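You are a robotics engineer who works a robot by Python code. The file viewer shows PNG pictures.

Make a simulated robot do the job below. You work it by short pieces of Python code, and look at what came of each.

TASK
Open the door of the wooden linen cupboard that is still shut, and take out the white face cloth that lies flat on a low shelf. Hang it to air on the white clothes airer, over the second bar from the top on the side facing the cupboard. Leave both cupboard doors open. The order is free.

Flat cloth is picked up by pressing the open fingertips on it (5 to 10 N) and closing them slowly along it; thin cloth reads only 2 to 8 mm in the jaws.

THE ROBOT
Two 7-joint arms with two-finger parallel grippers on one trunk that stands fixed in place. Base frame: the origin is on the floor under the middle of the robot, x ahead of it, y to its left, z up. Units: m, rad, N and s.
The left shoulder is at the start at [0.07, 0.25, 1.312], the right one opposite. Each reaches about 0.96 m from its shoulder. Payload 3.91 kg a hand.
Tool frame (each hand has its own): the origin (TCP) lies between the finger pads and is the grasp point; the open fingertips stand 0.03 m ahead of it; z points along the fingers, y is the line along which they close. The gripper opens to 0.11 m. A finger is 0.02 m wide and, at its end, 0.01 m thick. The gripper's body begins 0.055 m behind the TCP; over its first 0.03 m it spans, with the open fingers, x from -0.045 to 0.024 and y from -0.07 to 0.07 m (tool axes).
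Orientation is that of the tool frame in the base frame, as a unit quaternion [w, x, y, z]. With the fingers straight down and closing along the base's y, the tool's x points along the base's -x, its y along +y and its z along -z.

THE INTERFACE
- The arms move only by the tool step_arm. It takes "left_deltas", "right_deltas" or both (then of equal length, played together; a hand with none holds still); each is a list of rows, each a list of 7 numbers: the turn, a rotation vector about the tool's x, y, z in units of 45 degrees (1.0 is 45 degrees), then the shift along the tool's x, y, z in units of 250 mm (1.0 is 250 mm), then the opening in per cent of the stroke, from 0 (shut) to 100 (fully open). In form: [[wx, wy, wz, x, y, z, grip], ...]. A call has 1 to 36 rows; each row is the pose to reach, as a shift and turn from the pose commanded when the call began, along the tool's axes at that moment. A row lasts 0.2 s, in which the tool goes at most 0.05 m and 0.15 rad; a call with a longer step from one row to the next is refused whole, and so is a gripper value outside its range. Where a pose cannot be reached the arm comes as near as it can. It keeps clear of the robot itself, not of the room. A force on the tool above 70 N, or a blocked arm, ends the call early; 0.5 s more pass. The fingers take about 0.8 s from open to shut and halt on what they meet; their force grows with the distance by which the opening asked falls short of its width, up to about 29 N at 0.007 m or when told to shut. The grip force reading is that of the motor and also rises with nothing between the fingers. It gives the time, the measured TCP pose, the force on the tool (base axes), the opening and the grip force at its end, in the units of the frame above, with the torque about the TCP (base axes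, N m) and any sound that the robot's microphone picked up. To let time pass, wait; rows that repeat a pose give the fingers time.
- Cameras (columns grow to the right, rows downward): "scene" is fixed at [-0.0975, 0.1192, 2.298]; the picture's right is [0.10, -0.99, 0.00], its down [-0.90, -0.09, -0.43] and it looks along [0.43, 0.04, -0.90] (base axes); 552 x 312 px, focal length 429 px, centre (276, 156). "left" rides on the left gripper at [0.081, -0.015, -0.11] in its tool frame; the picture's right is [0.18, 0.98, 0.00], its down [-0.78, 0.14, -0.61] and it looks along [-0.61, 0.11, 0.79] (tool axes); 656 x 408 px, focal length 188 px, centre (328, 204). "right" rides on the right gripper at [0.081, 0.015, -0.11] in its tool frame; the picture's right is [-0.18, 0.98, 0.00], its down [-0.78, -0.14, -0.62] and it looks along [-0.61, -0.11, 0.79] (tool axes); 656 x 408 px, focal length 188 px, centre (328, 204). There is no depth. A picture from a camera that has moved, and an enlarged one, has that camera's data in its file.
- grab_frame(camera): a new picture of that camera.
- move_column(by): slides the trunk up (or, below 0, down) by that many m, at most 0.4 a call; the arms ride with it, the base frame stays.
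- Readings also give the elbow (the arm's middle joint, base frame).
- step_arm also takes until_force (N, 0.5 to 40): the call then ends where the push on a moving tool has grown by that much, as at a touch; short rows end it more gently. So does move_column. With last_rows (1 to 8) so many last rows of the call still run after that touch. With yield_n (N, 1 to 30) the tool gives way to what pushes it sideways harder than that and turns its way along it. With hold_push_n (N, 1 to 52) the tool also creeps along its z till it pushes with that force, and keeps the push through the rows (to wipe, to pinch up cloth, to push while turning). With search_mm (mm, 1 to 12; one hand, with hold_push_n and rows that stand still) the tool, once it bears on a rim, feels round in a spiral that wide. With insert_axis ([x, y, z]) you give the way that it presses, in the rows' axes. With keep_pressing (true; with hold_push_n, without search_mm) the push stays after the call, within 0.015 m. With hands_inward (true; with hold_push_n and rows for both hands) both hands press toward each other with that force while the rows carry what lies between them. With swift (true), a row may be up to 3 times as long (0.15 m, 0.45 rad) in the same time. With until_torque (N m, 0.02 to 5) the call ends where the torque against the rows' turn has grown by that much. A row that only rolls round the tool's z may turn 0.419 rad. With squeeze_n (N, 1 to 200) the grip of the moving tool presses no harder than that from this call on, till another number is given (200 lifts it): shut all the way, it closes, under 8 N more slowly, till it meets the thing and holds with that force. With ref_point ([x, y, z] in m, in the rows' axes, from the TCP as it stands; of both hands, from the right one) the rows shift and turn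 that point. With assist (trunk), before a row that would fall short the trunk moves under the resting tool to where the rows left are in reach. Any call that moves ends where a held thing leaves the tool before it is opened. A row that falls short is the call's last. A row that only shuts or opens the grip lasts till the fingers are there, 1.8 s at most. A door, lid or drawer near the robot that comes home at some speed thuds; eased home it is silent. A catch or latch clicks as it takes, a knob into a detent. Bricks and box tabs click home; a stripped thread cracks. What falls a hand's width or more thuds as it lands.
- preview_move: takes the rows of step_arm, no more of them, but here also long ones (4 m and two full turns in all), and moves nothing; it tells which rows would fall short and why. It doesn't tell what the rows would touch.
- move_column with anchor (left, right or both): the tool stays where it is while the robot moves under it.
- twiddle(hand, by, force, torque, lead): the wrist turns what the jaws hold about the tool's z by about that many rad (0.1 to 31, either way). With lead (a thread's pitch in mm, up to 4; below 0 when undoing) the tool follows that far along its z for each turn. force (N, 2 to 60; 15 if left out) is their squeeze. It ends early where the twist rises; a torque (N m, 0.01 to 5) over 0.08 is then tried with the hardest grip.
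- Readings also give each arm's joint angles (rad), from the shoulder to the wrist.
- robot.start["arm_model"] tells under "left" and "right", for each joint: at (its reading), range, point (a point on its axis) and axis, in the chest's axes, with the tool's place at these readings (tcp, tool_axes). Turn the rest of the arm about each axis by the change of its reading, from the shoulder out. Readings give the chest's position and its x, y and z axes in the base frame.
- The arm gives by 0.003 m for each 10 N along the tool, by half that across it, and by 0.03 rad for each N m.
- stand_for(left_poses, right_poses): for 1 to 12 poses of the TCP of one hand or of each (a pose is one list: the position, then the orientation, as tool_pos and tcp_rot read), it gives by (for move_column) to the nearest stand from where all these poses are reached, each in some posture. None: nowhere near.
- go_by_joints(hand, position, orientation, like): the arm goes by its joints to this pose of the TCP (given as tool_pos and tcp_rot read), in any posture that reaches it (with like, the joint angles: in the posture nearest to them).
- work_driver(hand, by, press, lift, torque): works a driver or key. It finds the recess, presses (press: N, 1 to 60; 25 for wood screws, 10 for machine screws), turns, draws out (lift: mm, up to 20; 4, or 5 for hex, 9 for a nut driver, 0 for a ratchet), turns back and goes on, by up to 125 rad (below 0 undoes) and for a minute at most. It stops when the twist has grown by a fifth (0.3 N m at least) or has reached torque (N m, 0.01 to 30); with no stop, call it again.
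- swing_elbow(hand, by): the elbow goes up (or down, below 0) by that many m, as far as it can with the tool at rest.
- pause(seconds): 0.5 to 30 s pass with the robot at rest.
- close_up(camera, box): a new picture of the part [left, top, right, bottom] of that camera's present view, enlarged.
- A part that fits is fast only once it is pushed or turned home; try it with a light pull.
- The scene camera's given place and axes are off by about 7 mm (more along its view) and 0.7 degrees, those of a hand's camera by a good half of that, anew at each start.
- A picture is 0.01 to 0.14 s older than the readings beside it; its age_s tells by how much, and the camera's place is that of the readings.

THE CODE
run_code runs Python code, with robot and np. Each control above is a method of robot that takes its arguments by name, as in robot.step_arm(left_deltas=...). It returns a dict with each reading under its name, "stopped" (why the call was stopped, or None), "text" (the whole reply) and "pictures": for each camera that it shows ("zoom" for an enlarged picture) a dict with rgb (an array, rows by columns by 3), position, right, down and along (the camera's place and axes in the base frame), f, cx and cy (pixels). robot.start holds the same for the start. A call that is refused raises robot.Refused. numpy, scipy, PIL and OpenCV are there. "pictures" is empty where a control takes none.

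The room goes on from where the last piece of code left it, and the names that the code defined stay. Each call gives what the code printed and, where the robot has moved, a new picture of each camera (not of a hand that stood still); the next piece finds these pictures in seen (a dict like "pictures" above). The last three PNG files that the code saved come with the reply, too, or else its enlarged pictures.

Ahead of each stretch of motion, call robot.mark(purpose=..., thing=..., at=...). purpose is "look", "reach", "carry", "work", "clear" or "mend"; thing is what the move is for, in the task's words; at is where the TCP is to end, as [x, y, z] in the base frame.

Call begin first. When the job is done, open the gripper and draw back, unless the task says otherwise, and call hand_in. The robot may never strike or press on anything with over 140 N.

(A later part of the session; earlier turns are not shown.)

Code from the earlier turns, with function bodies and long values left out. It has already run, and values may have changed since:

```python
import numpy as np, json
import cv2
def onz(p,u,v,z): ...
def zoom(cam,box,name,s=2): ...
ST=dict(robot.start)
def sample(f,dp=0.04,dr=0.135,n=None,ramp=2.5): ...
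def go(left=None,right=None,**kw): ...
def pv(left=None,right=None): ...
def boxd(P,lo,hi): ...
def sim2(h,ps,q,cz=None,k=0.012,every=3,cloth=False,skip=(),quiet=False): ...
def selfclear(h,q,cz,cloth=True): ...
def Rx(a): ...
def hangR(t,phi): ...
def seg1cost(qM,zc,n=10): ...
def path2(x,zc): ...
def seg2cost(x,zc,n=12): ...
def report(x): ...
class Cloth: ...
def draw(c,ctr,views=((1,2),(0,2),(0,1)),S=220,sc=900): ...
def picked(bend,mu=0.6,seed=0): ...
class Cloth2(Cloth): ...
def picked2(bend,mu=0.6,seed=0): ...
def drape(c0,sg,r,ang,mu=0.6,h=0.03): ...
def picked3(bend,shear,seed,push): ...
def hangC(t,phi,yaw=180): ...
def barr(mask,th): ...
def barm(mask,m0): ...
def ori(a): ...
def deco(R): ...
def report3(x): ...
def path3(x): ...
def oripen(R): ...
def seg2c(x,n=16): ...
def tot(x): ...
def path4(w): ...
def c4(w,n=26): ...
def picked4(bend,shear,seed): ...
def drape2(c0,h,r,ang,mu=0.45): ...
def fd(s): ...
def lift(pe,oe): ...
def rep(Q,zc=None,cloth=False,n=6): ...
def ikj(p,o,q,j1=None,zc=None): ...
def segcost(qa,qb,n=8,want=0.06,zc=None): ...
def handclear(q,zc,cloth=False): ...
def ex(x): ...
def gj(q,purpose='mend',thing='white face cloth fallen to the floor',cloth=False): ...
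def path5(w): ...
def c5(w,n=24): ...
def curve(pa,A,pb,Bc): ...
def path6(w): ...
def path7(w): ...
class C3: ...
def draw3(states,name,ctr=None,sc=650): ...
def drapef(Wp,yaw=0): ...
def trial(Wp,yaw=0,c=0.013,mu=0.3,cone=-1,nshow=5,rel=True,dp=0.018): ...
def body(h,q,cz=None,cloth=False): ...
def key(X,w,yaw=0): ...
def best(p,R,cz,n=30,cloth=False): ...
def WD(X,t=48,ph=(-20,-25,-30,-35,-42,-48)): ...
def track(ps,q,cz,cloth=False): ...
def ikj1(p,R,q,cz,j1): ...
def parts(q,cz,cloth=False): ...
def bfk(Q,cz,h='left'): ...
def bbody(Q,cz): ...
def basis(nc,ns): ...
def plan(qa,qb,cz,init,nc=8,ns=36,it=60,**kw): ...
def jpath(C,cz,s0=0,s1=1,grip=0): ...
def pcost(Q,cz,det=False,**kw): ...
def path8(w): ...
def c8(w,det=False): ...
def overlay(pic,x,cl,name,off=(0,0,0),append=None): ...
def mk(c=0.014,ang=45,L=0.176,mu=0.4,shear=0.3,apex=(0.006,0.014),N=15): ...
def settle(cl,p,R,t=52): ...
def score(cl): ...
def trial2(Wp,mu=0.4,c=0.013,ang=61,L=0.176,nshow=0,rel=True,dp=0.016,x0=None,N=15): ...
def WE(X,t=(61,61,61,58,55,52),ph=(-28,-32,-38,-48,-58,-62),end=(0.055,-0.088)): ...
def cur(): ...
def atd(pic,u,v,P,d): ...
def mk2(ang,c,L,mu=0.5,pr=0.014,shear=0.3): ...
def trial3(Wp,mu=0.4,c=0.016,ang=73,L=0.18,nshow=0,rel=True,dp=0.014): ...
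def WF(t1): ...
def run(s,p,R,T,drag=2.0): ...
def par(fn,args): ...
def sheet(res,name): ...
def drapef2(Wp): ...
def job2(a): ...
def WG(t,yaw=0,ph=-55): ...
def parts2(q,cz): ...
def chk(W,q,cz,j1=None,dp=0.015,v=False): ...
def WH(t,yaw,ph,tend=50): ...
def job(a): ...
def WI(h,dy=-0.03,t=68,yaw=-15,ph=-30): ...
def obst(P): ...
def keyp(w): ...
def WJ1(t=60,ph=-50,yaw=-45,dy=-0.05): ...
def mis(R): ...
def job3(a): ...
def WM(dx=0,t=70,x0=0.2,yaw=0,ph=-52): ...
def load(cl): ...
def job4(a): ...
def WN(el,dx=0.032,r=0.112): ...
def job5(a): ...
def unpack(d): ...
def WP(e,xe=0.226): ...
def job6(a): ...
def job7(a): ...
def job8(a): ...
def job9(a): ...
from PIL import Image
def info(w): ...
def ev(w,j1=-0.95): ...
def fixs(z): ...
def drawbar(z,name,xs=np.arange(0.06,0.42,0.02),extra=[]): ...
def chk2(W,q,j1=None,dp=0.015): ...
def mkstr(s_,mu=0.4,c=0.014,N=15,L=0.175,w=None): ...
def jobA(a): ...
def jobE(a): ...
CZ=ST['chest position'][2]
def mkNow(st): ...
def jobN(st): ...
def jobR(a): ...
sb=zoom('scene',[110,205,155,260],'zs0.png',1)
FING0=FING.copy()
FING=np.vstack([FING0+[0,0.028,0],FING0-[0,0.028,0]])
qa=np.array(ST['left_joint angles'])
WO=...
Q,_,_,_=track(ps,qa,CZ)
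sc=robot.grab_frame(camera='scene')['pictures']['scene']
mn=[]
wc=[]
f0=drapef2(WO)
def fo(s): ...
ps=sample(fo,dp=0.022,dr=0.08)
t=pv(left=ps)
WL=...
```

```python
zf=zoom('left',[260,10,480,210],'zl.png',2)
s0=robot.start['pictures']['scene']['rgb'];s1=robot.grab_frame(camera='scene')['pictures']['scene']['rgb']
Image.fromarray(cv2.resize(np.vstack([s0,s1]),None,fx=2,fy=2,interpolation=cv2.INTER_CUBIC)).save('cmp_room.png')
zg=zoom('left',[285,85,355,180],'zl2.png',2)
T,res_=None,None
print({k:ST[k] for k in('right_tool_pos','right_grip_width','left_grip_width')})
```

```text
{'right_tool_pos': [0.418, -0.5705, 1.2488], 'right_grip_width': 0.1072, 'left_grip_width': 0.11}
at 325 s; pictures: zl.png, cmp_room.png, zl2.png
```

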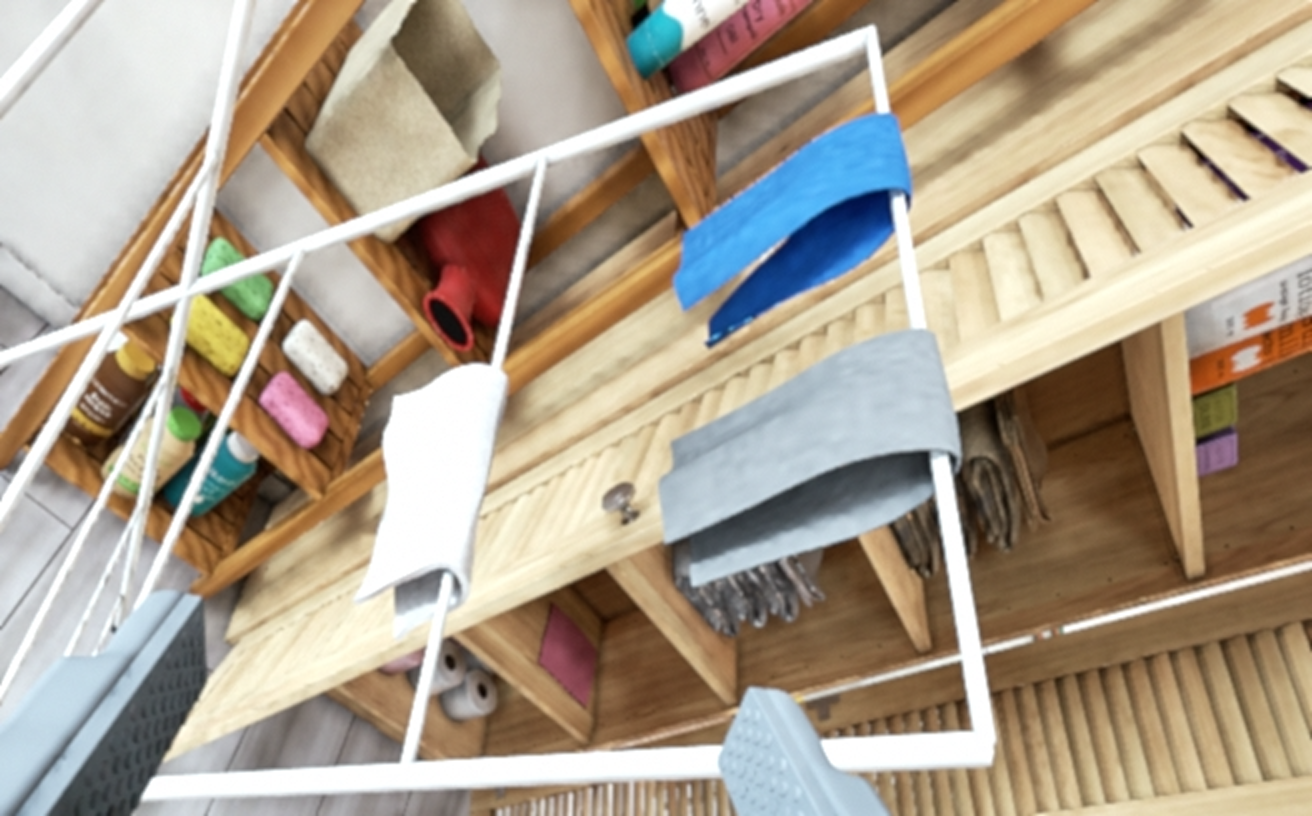

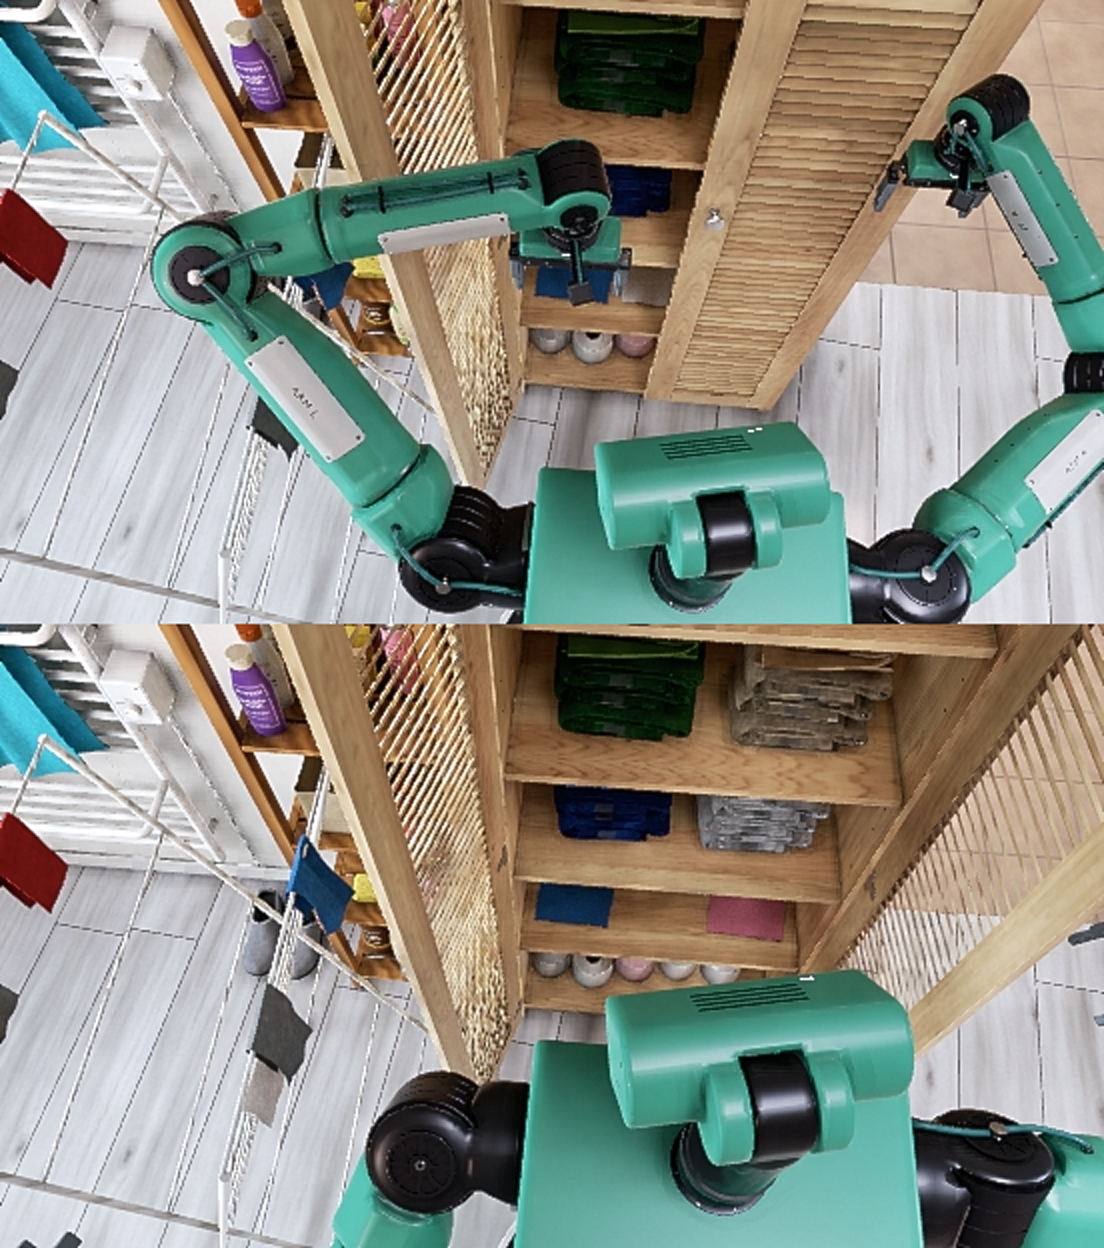

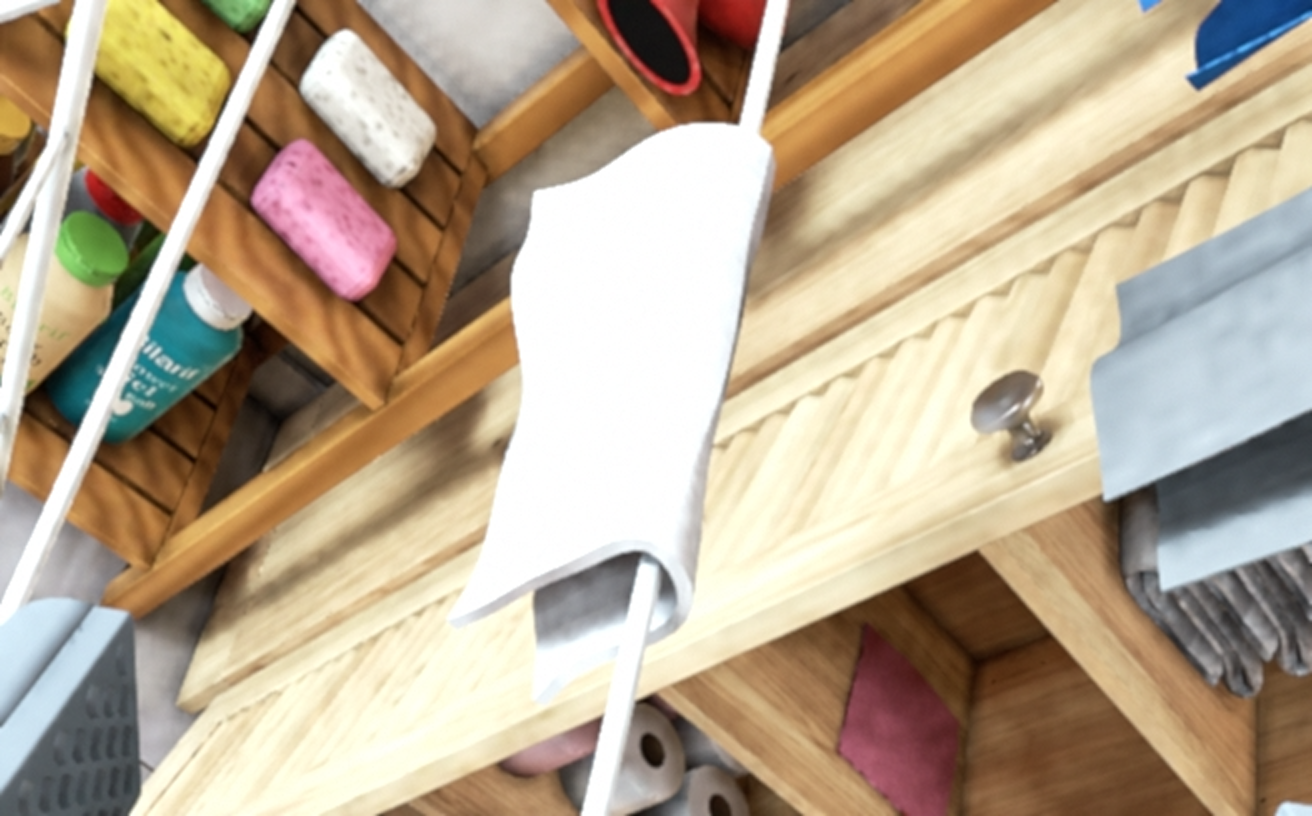

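Request:
hand_in()

```text
Handed in.
```

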